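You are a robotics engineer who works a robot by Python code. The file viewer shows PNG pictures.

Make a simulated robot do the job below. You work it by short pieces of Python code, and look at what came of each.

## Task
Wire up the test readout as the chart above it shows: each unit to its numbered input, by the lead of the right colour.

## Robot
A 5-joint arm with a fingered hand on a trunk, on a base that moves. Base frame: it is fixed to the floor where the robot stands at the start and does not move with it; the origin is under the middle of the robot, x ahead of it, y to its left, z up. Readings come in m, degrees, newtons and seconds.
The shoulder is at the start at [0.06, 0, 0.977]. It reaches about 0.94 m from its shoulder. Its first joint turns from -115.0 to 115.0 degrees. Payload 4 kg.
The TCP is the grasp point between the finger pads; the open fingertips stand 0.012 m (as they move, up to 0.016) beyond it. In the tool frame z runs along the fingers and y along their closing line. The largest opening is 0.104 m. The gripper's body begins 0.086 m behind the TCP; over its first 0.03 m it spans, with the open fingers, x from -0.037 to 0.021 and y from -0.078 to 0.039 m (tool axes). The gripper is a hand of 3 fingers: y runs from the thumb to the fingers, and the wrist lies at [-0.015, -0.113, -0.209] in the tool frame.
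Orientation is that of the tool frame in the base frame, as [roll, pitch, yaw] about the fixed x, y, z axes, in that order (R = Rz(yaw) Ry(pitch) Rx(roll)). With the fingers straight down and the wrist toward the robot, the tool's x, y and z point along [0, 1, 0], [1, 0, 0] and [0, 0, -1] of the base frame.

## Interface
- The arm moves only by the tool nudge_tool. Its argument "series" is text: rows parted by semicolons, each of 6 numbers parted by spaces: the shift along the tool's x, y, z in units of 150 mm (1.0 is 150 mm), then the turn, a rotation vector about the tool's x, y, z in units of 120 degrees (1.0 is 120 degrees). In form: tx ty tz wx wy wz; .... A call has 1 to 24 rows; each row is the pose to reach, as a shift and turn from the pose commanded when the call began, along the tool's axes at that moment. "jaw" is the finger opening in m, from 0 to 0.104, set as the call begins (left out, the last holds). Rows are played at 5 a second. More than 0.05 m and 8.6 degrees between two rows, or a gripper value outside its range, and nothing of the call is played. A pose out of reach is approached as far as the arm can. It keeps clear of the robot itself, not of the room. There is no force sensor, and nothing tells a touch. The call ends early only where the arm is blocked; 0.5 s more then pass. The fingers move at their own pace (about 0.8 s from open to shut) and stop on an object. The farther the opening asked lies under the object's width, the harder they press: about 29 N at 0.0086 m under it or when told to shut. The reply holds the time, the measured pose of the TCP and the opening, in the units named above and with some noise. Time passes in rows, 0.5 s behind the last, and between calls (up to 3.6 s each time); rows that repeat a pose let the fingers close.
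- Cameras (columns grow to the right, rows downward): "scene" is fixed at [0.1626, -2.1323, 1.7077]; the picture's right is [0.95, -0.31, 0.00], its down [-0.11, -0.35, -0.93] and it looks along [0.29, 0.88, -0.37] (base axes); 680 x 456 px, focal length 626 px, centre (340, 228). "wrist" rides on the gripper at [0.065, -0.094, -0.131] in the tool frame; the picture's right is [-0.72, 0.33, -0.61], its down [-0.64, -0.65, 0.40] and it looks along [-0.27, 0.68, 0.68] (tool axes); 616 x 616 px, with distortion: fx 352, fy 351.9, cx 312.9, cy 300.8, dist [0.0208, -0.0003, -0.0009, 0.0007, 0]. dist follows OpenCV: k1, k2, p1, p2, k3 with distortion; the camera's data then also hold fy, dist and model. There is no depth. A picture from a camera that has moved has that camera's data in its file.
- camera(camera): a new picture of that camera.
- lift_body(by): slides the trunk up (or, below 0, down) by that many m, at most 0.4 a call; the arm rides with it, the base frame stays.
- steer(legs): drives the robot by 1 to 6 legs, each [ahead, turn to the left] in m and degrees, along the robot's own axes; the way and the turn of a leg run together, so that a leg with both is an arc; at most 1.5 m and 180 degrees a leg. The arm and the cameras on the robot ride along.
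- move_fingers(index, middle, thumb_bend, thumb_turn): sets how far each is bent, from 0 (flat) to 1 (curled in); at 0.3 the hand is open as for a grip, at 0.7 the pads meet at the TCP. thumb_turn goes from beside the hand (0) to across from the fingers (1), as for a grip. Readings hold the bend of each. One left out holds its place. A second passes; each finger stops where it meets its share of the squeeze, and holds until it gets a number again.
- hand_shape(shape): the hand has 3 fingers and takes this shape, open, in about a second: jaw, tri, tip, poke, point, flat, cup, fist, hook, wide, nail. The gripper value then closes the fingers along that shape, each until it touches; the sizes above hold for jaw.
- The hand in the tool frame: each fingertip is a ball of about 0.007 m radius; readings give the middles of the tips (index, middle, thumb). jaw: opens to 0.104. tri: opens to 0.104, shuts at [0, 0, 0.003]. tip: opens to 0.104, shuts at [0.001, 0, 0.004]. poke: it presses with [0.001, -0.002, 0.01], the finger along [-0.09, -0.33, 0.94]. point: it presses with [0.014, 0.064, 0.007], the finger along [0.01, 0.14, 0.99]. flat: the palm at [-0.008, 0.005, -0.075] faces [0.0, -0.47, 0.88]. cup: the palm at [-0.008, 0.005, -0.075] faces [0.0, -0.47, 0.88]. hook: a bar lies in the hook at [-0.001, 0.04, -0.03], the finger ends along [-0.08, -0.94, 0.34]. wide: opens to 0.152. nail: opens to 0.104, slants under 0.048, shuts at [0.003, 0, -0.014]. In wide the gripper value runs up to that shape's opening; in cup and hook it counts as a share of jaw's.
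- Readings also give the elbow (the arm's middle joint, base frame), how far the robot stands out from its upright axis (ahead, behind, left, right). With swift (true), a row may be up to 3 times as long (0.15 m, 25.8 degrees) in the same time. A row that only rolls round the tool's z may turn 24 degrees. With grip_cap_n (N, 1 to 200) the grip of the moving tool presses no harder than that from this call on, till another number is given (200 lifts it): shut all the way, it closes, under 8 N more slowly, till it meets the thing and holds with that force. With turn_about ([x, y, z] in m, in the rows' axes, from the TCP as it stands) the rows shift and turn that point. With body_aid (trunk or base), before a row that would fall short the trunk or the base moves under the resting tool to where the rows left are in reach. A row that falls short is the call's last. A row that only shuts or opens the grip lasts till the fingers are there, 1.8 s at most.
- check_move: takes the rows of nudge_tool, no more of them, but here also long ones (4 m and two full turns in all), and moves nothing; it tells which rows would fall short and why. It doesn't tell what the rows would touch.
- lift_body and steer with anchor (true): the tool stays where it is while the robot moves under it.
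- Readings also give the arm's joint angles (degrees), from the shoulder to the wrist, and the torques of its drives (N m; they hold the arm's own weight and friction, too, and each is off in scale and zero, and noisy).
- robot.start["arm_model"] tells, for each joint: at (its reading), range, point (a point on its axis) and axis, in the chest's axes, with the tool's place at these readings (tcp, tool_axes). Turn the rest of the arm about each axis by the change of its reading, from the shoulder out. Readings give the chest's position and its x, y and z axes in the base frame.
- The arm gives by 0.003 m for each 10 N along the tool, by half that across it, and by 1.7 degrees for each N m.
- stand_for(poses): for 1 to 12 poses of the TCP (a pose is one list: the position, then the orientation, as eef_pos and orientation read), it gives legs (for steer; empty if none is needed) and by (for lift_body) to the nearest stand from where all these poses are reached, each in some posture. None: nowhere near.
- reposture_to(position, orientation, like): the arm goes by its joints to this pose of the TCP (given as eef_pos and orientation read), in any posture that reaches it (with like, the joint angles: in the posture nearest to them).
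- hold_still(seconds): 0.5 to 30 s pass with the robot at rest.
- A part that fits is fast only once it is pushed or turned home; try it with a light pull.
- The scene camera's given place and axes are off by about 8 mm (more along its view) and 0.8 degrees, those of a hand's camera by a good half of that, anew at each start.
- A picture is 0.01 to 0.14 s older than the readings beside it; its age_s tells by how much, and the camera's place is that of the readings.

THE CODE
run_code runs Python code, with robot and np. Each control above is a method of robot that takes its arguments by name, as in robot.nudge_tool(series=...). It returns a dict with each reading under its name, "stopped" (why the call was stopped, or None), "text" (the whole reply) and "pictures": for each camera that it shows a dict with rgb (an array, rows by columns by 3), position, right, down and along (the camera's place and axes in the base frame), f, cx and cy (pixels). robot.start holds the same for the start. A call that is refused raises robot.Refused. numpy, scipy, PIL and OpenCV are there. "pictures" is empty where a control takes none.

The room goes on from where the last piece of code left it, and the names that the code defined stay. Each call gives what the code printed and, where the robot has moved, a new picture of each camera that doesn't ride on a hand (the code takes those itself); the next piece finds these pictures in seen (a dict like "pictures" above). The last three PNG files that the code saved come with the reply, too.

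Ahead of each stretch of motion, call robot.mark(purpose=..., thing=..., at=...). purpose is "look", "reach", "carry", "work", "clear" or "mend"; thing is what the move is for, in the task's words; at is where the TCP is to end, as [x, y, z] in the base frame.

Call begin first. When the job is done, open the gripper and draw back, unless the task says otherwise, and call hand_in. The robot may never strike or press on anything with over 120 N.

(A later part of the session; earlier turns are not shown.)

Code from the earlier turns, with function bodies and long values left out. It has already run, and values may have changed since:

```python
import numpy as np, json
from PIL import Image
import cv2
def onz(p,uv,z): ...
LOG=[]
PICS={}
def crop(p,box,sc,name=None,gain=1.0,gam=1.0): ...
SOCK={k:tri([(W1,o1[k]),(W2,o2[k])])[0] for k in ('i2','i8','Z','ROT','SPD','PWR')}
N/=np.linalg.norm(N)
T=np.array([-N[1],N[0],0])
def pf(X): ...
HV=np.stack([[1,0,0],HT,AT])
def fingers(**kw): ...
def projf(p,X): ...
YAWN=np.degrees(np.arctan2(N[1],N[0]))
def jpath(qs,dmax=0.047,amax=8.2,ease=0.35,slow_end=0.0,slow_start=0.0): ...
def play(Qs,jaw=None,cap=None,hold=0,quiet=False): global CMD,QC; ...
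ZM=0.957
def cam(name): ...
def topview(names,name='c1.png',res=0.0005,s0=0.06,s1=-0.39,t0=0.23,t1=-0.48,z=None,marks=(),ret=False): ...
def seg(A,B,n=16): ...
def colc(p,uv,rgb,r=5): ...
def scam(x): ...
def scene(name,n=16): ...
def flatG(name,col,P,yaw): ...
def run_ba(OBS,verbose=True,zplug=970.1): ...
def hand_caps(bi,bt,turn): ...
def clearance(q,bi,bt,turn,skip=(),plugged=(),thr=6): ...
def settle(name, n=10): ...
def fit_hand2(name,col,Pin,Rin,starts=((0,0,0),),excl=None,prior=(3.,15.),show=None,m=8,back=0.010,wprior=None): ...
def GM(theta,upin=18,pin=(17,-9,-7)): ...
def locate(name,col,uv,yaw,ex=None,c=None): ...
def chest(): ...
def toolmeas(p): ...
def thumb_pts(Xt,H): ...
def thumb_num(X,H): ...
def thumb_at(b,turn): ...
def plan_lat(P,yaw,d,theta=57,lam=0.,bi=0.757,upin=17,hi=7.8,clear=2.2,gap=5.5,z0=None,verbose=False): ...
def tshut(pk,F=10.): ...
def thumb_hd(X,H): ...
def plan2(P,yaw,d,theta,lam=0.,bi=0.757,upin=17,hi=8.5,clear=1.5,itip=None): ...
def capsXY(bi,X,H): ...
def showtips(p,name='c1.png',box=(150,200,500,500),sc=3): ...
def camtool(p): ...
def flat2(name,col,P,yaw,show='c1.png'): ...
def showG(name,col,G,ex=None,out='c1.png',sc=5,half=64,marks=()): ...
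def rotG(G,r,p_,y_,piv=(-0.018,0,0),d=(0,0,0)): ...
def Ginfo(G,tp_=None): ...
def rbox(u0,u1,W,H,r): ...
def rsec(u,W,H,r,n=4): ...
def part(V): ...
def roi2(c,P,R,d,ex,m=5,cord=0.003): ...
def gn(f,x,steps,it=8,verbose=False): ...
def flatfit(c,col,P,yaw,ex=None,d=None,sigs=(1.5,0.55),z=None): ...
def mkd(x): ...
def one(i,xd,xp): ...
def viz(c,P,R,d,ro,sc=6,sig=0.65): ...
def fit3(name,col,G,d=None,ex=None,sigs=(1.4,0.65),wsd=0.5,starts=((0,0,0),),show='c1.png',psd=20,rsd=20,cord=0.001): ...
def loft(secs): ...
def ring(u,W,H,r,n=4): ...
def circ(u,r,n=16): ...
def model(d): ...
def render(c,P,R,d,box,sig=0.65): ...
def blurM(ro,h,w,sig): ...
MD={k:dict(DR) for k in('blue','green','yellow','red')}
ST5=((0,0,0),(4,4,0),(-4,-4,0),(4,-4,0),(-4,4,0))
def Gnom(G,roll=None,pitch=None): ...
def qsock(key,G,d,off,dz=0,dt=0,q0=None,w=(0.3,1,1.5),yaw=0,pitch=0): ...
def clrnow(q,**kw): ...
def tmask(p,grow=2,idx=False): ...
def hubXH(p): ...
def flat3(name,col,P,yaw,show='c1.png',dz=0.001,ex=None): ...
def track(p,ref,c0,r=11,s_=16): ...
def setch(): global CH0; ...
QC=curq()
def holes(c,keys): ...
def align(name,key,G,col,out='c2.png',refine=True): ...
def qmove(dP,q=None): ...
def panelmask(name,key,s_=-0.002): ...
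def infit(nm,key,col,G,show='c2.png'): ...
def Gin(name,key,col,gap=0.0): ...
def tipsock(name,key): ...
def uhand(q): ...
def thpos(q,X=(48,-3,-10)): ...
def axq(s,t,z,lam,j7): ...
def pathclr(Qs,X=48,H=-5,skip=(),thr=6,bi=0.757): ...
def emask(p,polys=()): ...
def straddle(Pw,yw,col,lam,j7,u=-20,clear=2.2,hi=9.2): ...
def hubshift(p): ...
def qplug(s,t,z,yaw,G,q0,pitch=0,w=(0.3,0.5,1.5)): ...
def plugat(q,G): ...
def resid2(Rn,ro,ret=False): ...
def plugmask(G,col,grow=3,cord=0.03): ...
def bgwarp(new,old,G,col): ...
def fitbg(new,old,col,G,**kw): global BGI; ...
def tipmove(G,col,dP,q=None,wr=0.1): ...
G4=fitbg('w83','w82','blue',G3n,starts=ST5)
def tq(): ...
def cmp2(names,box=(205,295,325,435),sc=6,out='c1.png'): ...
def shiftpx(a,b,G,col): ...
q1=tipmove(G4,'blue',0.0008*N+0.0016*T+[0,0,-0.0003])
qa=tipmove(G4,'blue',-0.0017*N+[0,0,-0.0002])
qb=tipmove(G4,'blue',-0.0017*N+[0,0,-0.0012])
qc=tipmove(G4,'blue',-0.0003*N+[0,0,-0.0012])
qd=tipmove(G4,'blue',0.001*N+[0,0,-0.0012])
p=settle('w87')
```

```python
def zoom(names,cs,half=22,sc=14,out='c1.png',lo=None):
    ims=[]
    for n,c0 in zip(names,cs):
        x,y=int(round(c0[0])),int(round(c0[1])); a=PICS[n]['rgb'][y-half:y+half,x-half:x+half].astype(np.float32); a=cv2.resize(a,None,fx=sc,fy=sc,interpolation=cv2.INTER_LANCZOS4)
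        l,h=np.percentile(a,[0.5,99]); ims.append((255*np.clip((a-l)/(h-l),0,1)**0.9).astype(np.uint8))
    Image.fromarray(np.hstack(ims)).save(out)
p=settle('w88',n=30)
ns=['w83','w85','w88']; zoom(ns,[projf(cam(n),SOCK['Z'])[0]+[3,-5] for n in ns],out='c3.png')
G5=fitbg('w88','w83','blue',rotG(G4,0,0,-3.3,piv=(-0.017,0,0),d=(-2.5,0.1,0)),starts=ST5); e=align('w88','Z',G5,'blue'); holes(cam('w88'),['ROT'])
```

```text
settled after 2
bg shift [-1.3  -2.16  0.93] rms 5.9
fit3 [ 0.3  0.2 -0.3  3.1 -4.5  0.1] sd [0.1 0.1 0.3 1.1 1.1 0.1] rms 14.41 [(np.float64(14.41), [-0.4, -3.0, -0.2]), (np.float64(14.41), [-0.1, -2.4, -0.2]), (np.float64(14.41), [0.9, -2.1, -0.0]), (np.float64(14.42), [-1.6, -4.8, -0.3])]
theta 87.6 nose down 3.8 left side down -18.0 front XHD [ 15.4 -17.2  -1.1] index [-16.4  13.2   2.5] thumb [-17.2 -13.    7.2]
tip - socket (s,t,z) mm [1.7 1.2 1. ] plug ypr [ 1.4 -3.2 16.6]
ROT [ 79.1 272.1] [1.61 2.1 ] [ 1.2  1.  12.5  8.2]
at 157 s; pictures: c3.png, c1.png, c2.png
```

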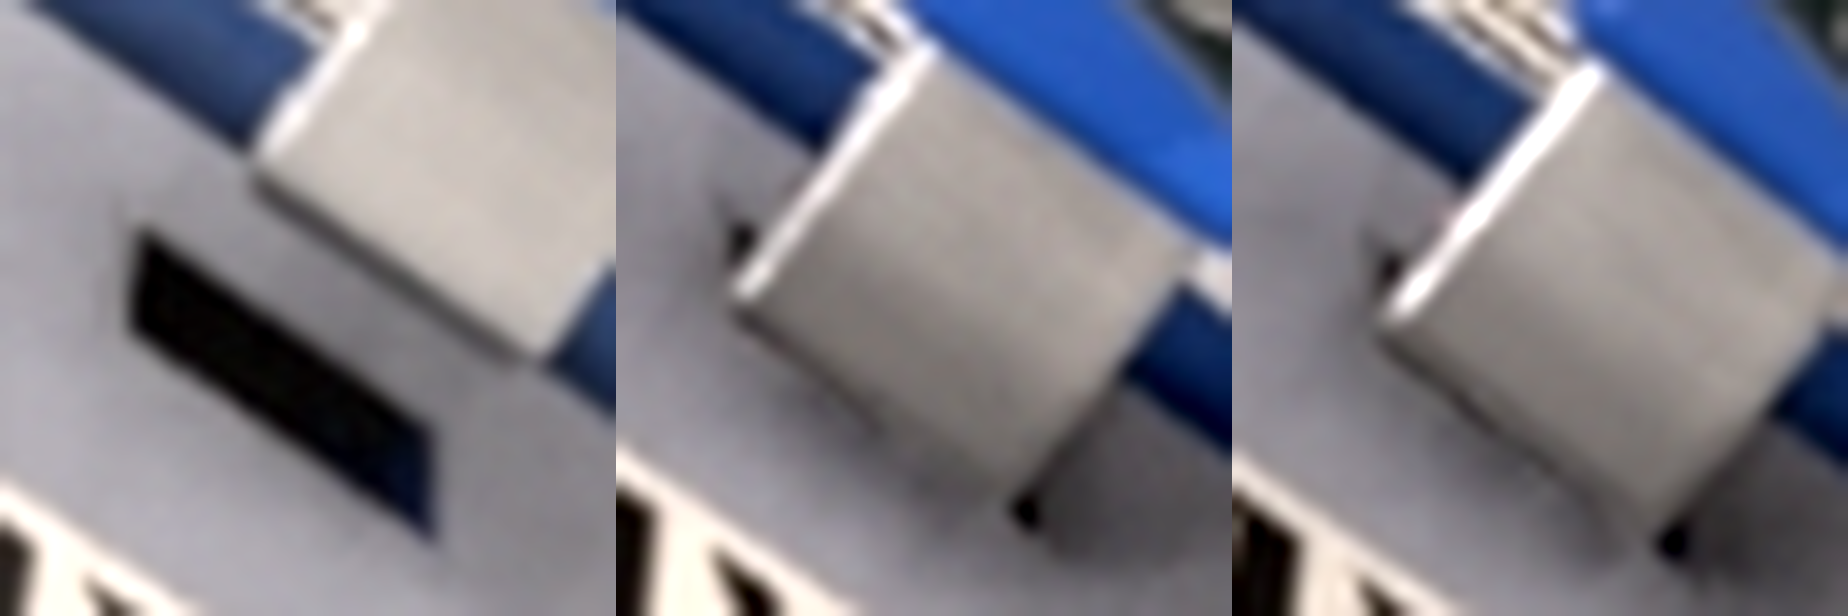

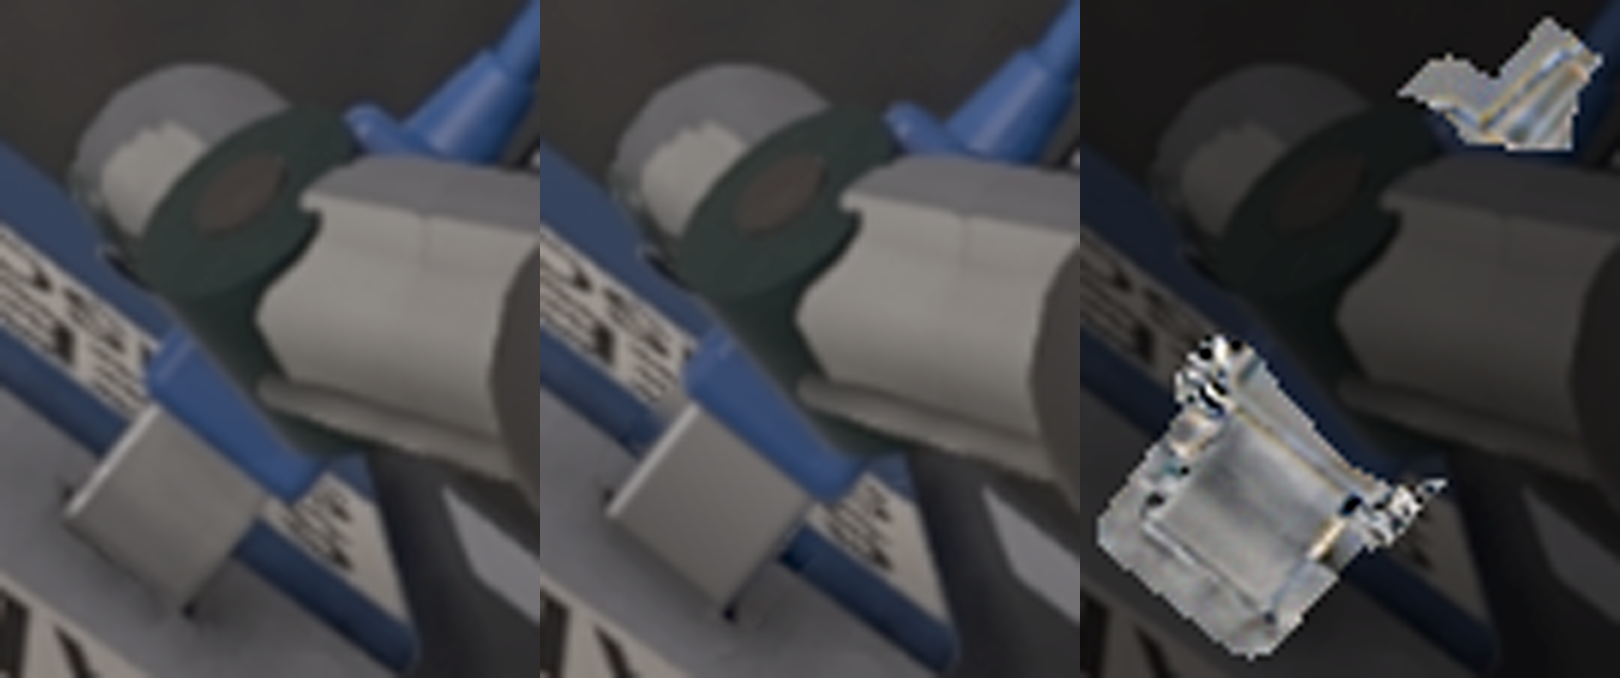

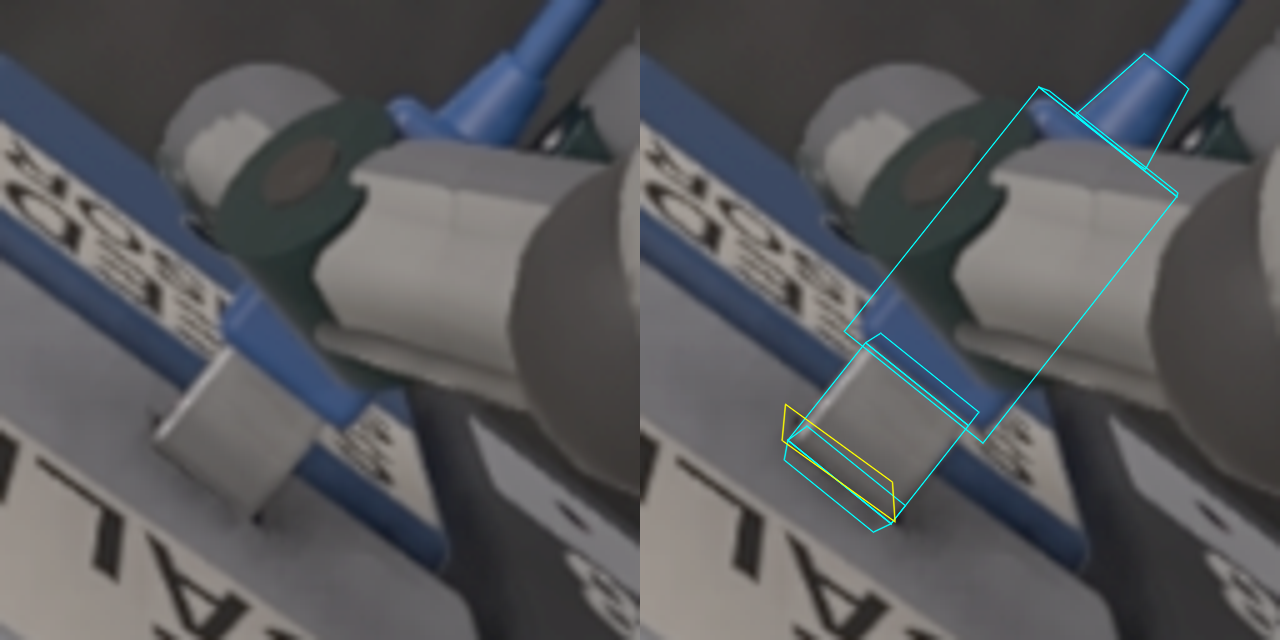

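```python
for l in LOG[-12:]: print(l['time_s'],l['bend'],(np.array(l['fingertips'])[[0,2]]@HV.T*1000).round(1).tolist(),np.array(l['joint torques'])[[0,1,3,5,6]])
print()
for l in LOG[-40:-12]: print(l['time_s'],l['bend'],(np.array(l['fingertips'])[[0,2]]@HV.T*1000).round(1).tolist(),np.array(l['joint torques'])[[0,1,3,5,6]])
cmp2(['w80','w81','w88'],box=(215,255,395,415),sc=3.5)
c=scene('s50'); crop(c,(270,130,400,230),9,'c2.png',gam=0.7)
```

```text
138.3 [0.75, 1.0, 0.56, 0.9] [[4.9, -1.1, -5.7], [20.3, -24.9, -14.9]] [  0.84 -20.45  -6.99  -0.42  -0.17]
142.7 [0.75, 1.0, 0.56, 0.9] [[4.9, -1.1, -5.7], [20.3, -24.9, -14.9]] [  0.72 -24.13  -7.47  -0.45  -0.18]
144.0 [0.75, 1.0, 0.72, 0.72] [[4.9, -1.1, -5.7], [42.1, -6.3, -8.5]] [  1.05 -23.97  -7.18  -0.49  -0.21]
145.3 [0.75, 1.0, 0.75, 0.67] [[4.1, -0.9, -5.7], [51.2, -2.2, -10.3]] [  2.14 -24.25  -6.5   -0.39  -0.22]
146.6 [0.75, 1.0, 0.65, 0.8] [[5.1, -1.8, -4.9], [34.0, -5.7, -7.3]] [  1.34 -22.42  -6.16  -0.46  -0.16]
147.6 [0.75, 1.0, 0.64, 0.8] [[5.1, -1.8, -4.9], [34.6, -4.6, -6.4]] [  1.56 -22.65  -6.26  -0.35  -0.16]
151.9 [0.76, 1.0, 0.73, 0.85] [[4.3, -0.8, -8.5], [30.7, -4.5, -5.7]] [  1.38 -21.24  -7.23  -0.51  -0.15]
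153.0 [0.76, 1.0, 0.73, 0.85] [[4.3, -0.8, -8.5], [30.7, -4.5, -5.7]] [  1.05 -20.98  -7.32  -0.49  -0.19]
154.2 [0.76, 1.0, 0.73, 0.85] [[4.3, -0.8, -8.5], [30.7, -3.4, -5.4]] [  0.65 -21.33  -7.77  -0.78  -0.25]
155.2 [0.76, 1.0, 0.73, 0.85] [[4.3, -0.8, -8.5], [30.7, -3.4, -5.4]] [  0.22 -20.94  -8.71  -1.14  -0.26]
155.9 [0.76, 1.0, 0.74, 0.85] [[4.3, -0.8, -8.5], [30.7, -2.1, -5.0]] [  0.48 -21.18  -8.69  -1.29  -0.38]
157.0 [0.76, 1.0, 0.74, 0.86] [[4.3, -0.8, -8.5], [30.7, -0.8, -5.0]] [  0.27 -21.18  -9.    -1.43  -0.33]

87.8 [0.75, 1.0, 0.73, 0.8] [[5.4, -1.6, -7.0], [31.9, -5.9, -4.3]] [  1.2  -23.41  -7.15  -0.15  -0.18]
88.9 [0.75, 1.0, 0.69, 0.74] [[5.0, -1.6, -5.0], [41.8, -7.4, -9.0]] [  1.16 -23.86  -6.82  -0.24  -0.19]
89.8 [0.75, 1.0, 0.42, 0.75] [[5.1, -0.3, -5.4], [41.8, -7.4, -9.0]] [  1.06 -23.88  -6.85  -0.3   -0.22]
90.9 [0.75, 1.0, 0.67, 0.81] [[5.0, -1.5, -6.4], [33.6, -8.3, -7.9]] [  1.13 -23.34  -6.89  -0.33  -0.2 ]
91.8 [0.73, 1.0, 0.67, 0.84] [[4.8, -0.2, -1.1], [28.9, -9.9, -7.2]] [  1.15 -23.43  -7.15  -0.18  -0.17]
93.5 [0.77, 1.0, 0.69, 0.87] [[4.6, -1.2, -10.9], [28.5, -5.6, -6.2]] [  0.95 -23.93  -6.74  -0.25  -0.18]
94.1 [0.77, 1.0, 0.68, 0.88] [[4.6, -1.2, -10.9], [28.5, -5.6, -6.2]] [  1.05 -23.93  -7.09  -0.17  -0.15]
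95.3 [0.75, 1.0, 0.69, 0.74] [[5.3, -1.5, -6.8], [40.4, -6.3, -8.0]] [  1.05 -23.74  -6.89  -0.25  -0.2 ]
96.1 [0.75, 1.0, 0.73, 0.75] [[5.3, -1.5, -6.8], [41.1, -6.4, -8.7]] [  1.45 -23.58  -6.62  -0.35  -0.22]
97.2 [0.75, 1.0, 0.67, 0.8] [[5.3, -1.3, -4.7], [34.0, -6.1, -6.7]] [  1.04 -23.68  -6.87  -0.19  -0.21]
98.3 [0.75, 1.0, 0.72, 0.8] [[5.3, -1.3, -4.7], [34.8, -2.2, -5.8]] [  0.96 -23.54  -6.6   -0.27  -0.17]
99.1 [0.75, 1.0, 0.72, 0.8] [[6.3, -1.1, -3.9], [34.8, -2.2, -5.8]] [  1.03 -23.39  -7.13  -0.19  -0.18]
100.7 [0.75, 1.0, 0.73, 0.8] [[6.3, -1.1, -3.9], [34.8, -2.2, -5.8]] [  0.71 -19.21  -6.66  -0.29  -0.2 ]
105.2 [0.75, 1.0, 0.73, 0.8] [[6.3, -1.1, -3.9], [34.0, -3.3, -6.0]] [  1.07 -25.96  -7.84  -0.32  -0.18]
120.1 [0.75, 1.0, 0.73, 0.81] [[6.3, -1.1, -3.9], [34.7, -2.5, -5.5]] [  0.92 -18.97  -6.28  -0.32  -0.17]
121.5 [0.75, 1.0, 0.73, 0.81] [[6.3, -1.1, -3.9], [34.7, -2.5, -5.5]] [  1.45 -22.22  -7.09  -0.35  -0.22]
122.6 [0.75, 1.0, 0.74, 0.81] [[6.3, -1.1, -3.9], [33.8, -1.4, -4.8]] [  0.88 -23.45  -7.65  -0.75  -0.22]
123.3 [0.75, 1.0, 0.75, 0.81] [[6.3, -1.1, -3.9], [33.9, 1.3, -4.8]] [  1.1  -24.36  -8.32  -1.16  -0.31]
124.2 [0.75, 1.0, 0.75, 0.88] [[5.4, -1.0, -6.8], [31.1, -0.0, -5.3]] [ -0.52 -23.98  -8.62  -1.24  -0.44]
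125.1 [0.75, 1.0, 0.74, 0.88] [[5.0, -0.7, -5.3], [31.1, -0.0, -5.3]] [  0.52 -23.94  -9.65  -2.01  -0.46]
125.9 [0.75, 1.0, 0.74, 0.83] [[6.0, -0.6, -5.6], [34.4, 2.4, -5.6]] [  1.83 -23.66  -9.15  -1.34  -0.41]
127.3 [0.76, 1.0, 0.75, 0.72] [[4.6, -4.6, -8.6], [44.5, 3.1, -7.4]] [  1.62 -24.22  -7.42  -0.35  -0.21]
128.5 [0.75, 1.0, 0.75, 0.72] [[5.4, -0.8, -5.7], [44.5, 3.1, -7.4]] [  1.43 -22.49  -6.85  -0.18  -0.24]
129.3 [0.75, 1.0, 0.73, 0.83] [[5.4, -0.8, -5.7], [31.8, 0.5, -5.9]] [  1.05 -22.35  -6.91  -0.27  -0.2 ]
130.6 [0.75, 1.0, 0.62, 0.82] [[5.4, -0.8, -5.7], [30.3, -12.6, -9.6]] [  1.17 -21.73  -7.18  -0.32  -0.28]
131.7 [0.74, 1.0, 0.6, 0.85] [[5.4, -0.3, -2.8], [28.3, -18.9, -12.8]] [  0.91 -23.61  -9.16  -1.53  -0.42]
132.6 [0.75, 1.0, 0.56, 0.85] [[7.3, -0.9, -4.1], [26.1, -24.1, -16.4]] [  2.39 -26.78 -12.02  -2.79  -0.47]
133.8 [0.75, 1.0, 0.56, 0.9] [[4.4, -1.9, -6.2], [20.3, -24.9, -14.9]] [  1.06 -21.23  -7.    -0.21  -0.2 ]
at 157 s; pictures: c1.png, c2.png
```

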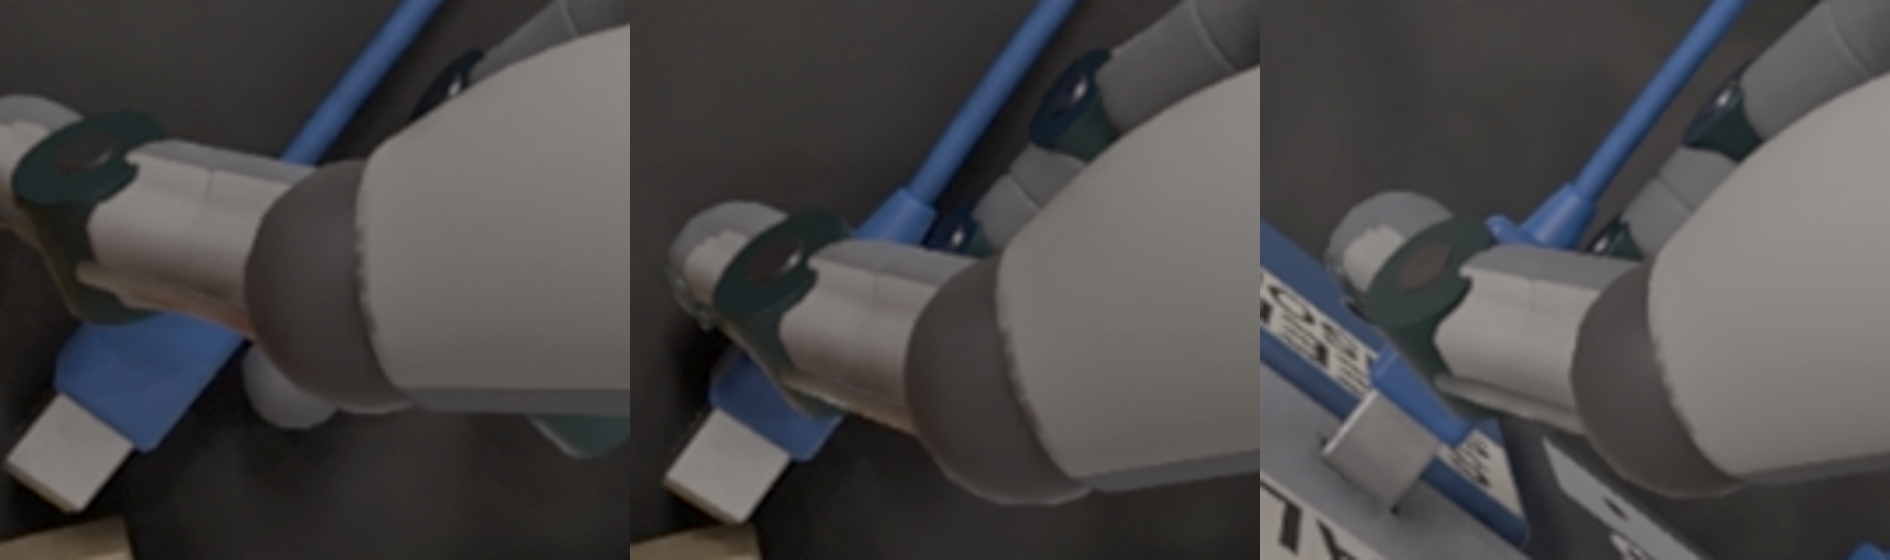

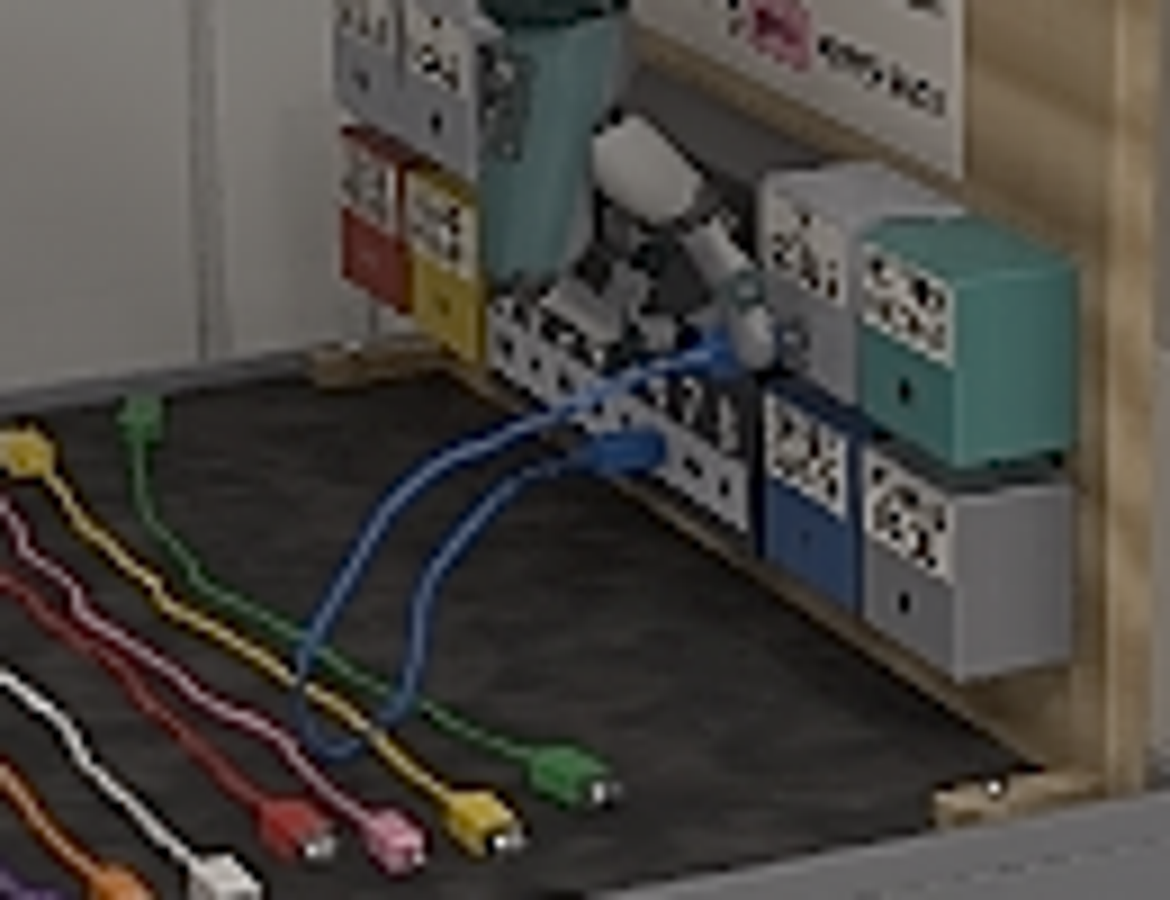

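```python
r=fingers(index=0.746); print(tq())
p=settle('w89'); print(hubXH(p),shiftpx('w88','w89',G5,'blue')); holes(cam('w89'),['ROT']); cmp2(['w88','w89'],sc=7)
ns=['w83','w88','w89']; zoom(ns,[projf(cam(n),SOCK['Z'])[0]+[3,-5] for n in ns],out='c3.png')
```

```text
bend [0.74, 1.0, 0.72, 0.79] stopped None gap 0.0175 
 tips tool [[4.3, -1.6, -1.9], [-10.0, -7.5, -57.9], [36.7, -4.3, -5.3]] 
 XHD [[4.3, -0.1, -2.5], [-10.0, 28.9, -50.8], [36.7, -0.2, -6.8]]
[  1.16 -22.02  -7.53  -0.41  -0.19]
settled after 2
[36.9 -5.1] [[-7.3, 6.7], [2.1, 1.1]]
ROT [ 82.6 266.9] [0.96 1.51] [ 0.8  0.8 12.7  8.1]
at 158 s; pictures: scene, c1.png, c3.png
```

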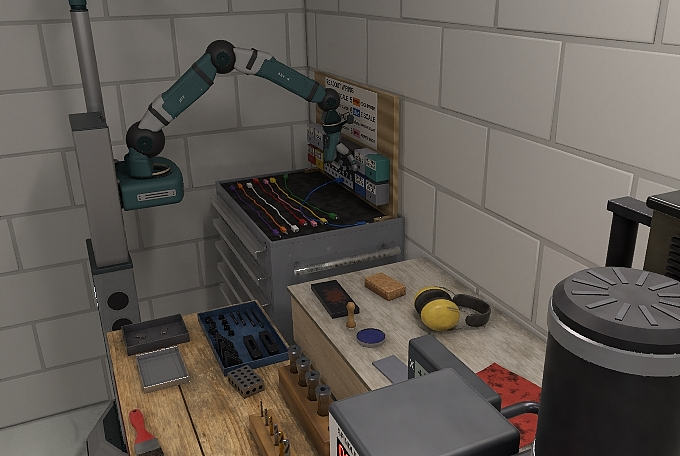

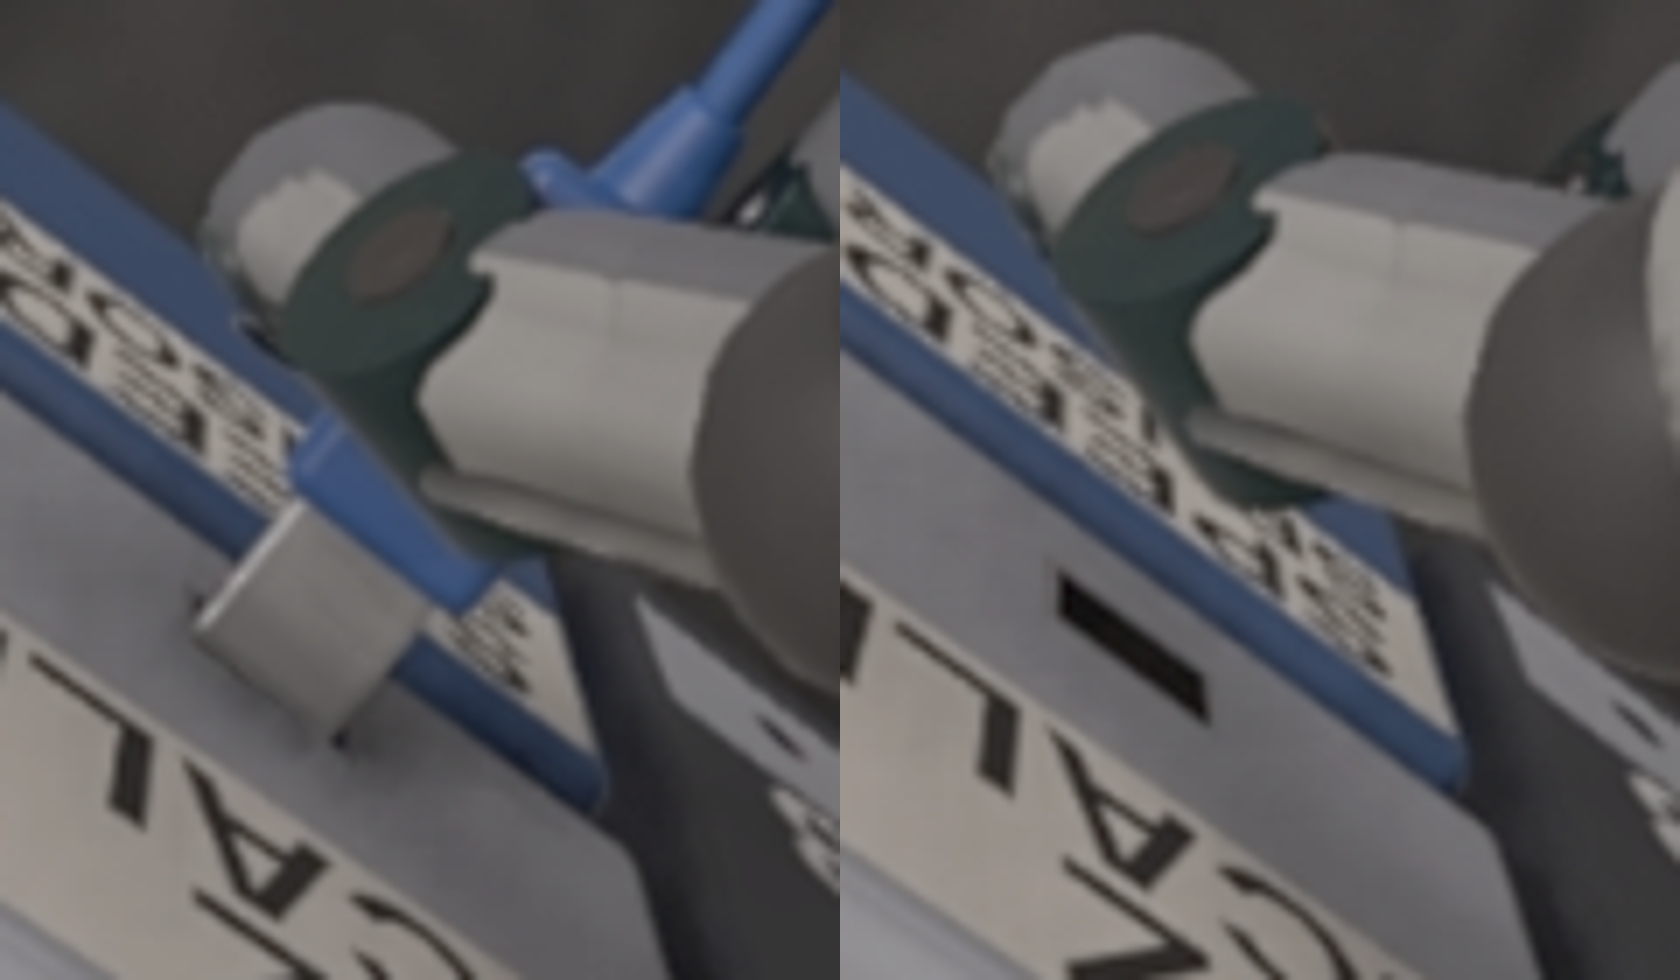

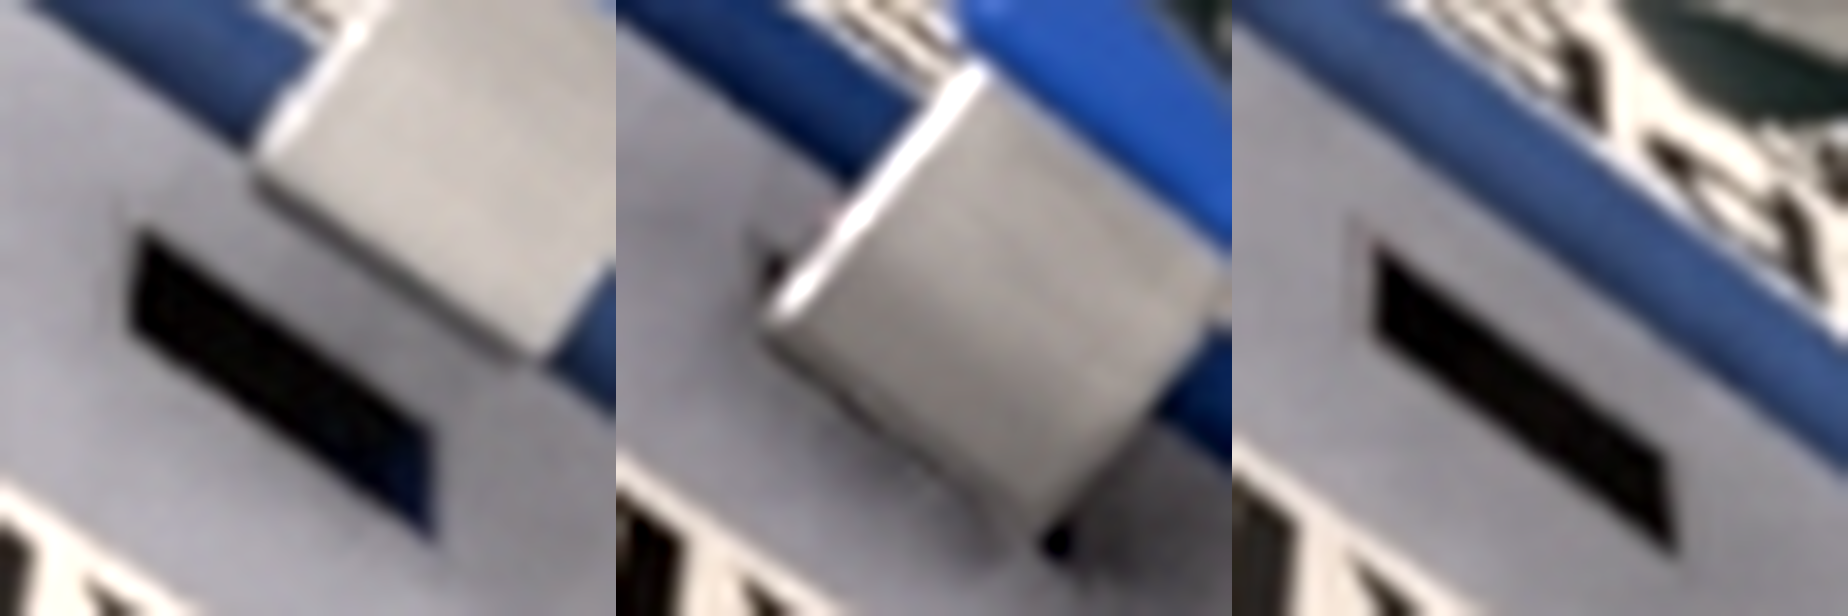

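```python
p=settle('w90',n=16); crop(p,(0,0,616,616),2,'c1.png',gam=0.7)
c=scene('s51'); crop(c,(270,130,400,230),9,'c2.png',gam=0.7)
```

```text
at 158 s; pictures: c1.png, c2.png
```

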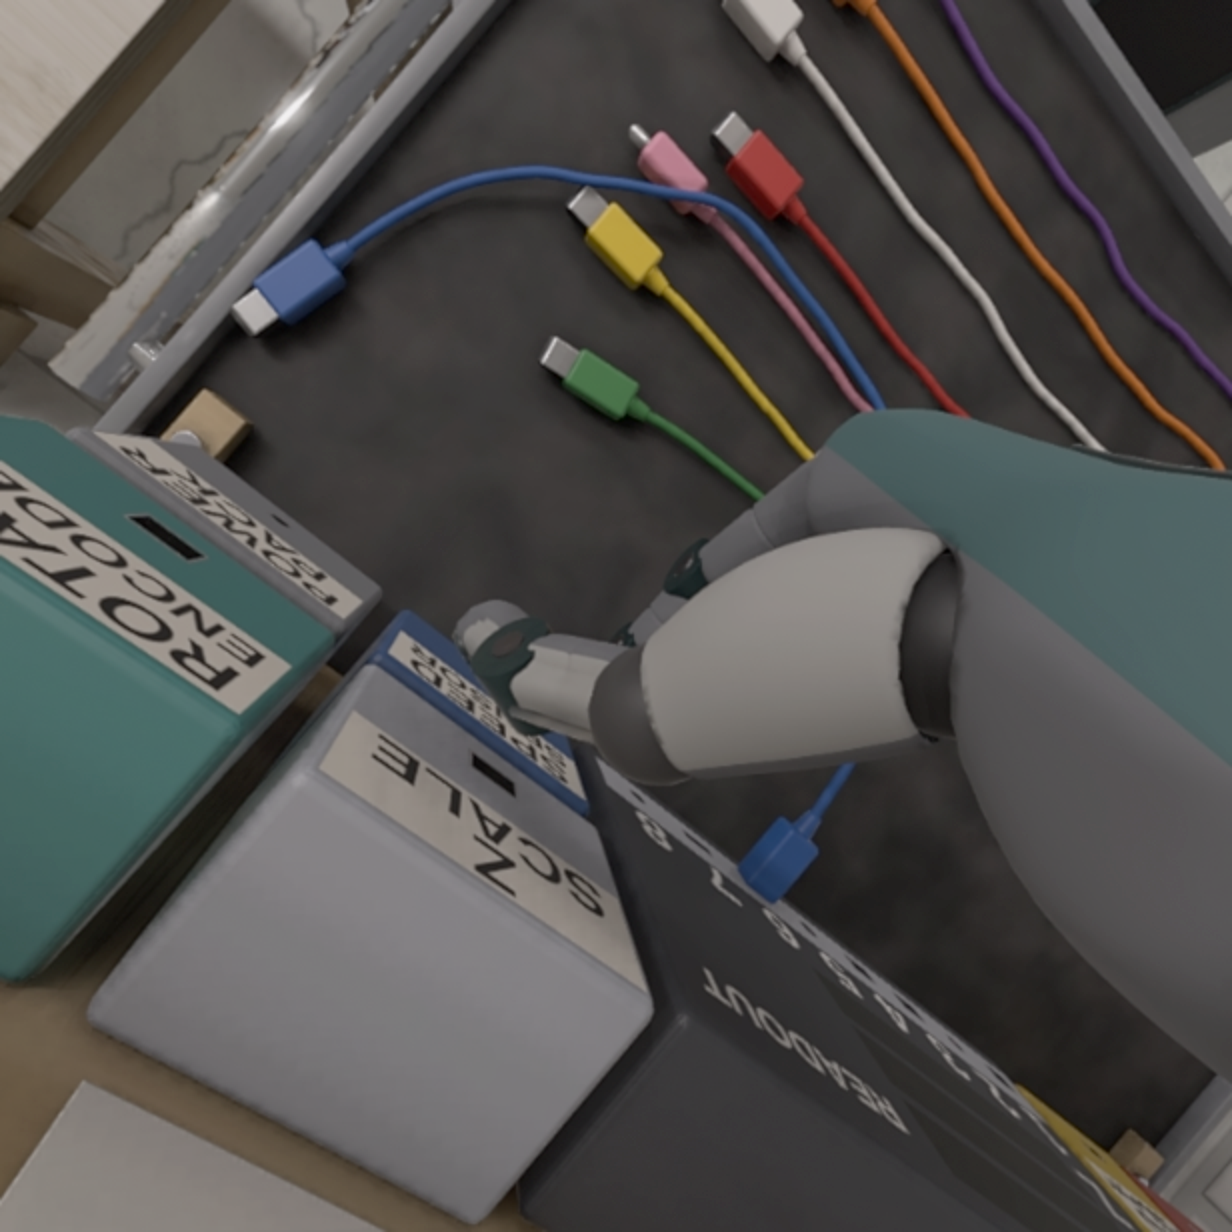

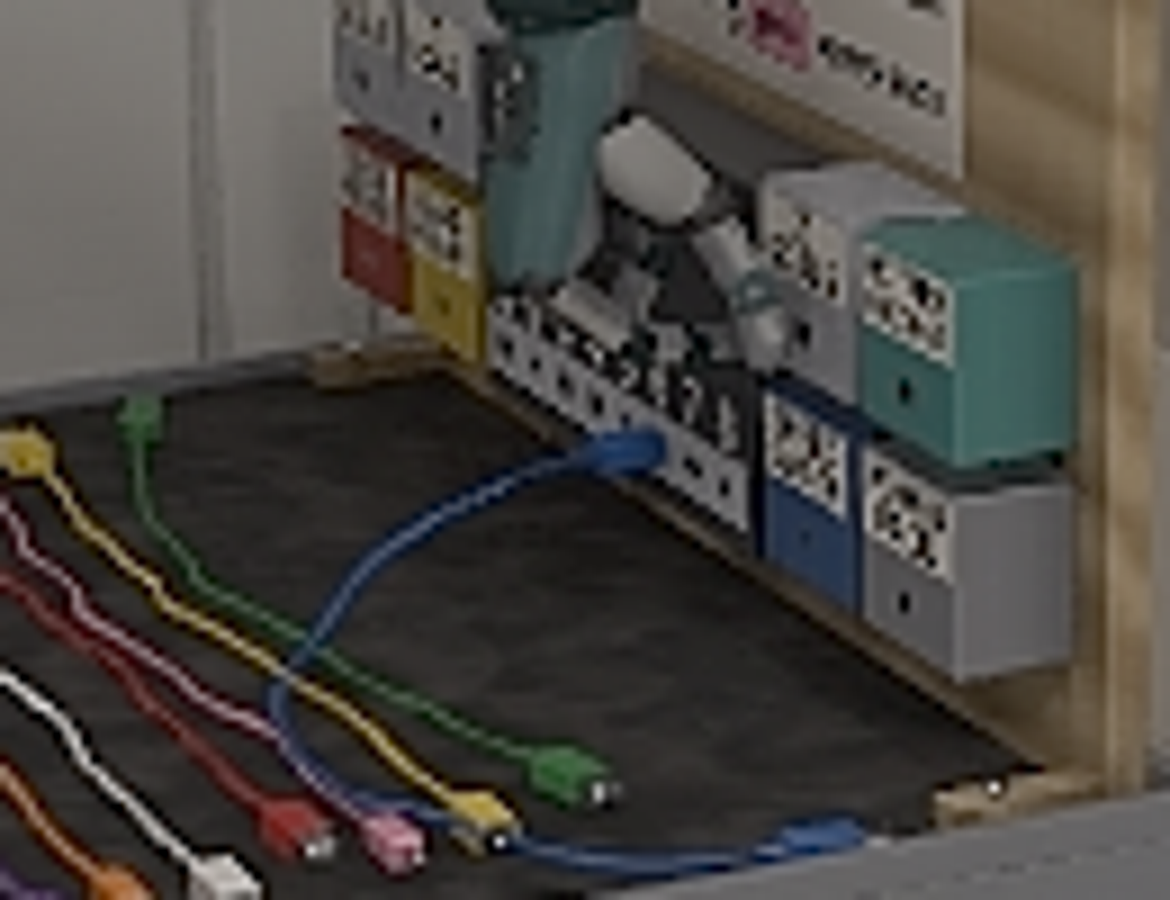

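```python
c=cam('w90')
def guess(c,tip,rear,col='blue'):
    d=MD[col]; a=onz(c,np.array(tip,float),ZM+0.008); b=onz(c,np.array(rear,float),ZM+0.008); u=(a-b)/np.linalg.norm(a-b)
    return (a+b)/2+u*(d['L']-d['Ln'])/2,np.degrees(np.arctan2(u[1],u[0]))
P_,y_=guess(c,(120,161),(164.5,130)); G,(Pw,yw)=flat3('w90','blue',P_,y_); print(pf(Pw).round(4),yw-YAWN)
topview(['w90'],'c2.png',res=0.00025,s0=0.04,s1=-0.26,t0=-0.22,t1=-0.52,z=ZM)
crop(p,(40,60,240,260),6,'c3.png',gam=0.6)
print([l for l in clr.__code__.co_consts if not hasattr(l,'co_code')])
```

```text
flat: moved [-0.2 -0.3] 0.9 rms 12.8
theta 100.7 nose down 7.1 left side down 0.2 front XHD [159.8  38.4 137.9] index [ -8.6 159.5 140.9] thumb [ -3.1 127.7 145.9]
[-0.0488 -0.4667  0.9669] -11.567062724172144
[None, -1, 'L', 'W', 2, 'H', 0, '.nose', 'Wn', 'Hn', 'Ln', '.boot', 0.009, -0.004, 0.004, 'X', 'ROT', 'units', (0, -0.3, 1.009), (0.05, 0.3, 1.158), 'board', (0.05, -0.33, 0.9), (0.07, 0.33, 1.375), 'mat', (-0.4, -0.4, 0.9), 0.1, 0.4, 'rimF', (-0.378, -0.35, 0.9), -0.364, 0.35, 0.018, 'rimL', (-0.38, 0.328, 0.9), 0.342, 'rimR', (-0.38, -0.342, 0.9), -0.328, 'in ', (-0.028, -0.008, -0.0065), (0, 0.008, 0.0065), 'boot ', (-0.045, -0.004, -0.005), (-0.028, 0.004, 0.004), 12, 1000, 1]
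at 158 s; pictures: c1.png, c2.png, c3.png
```

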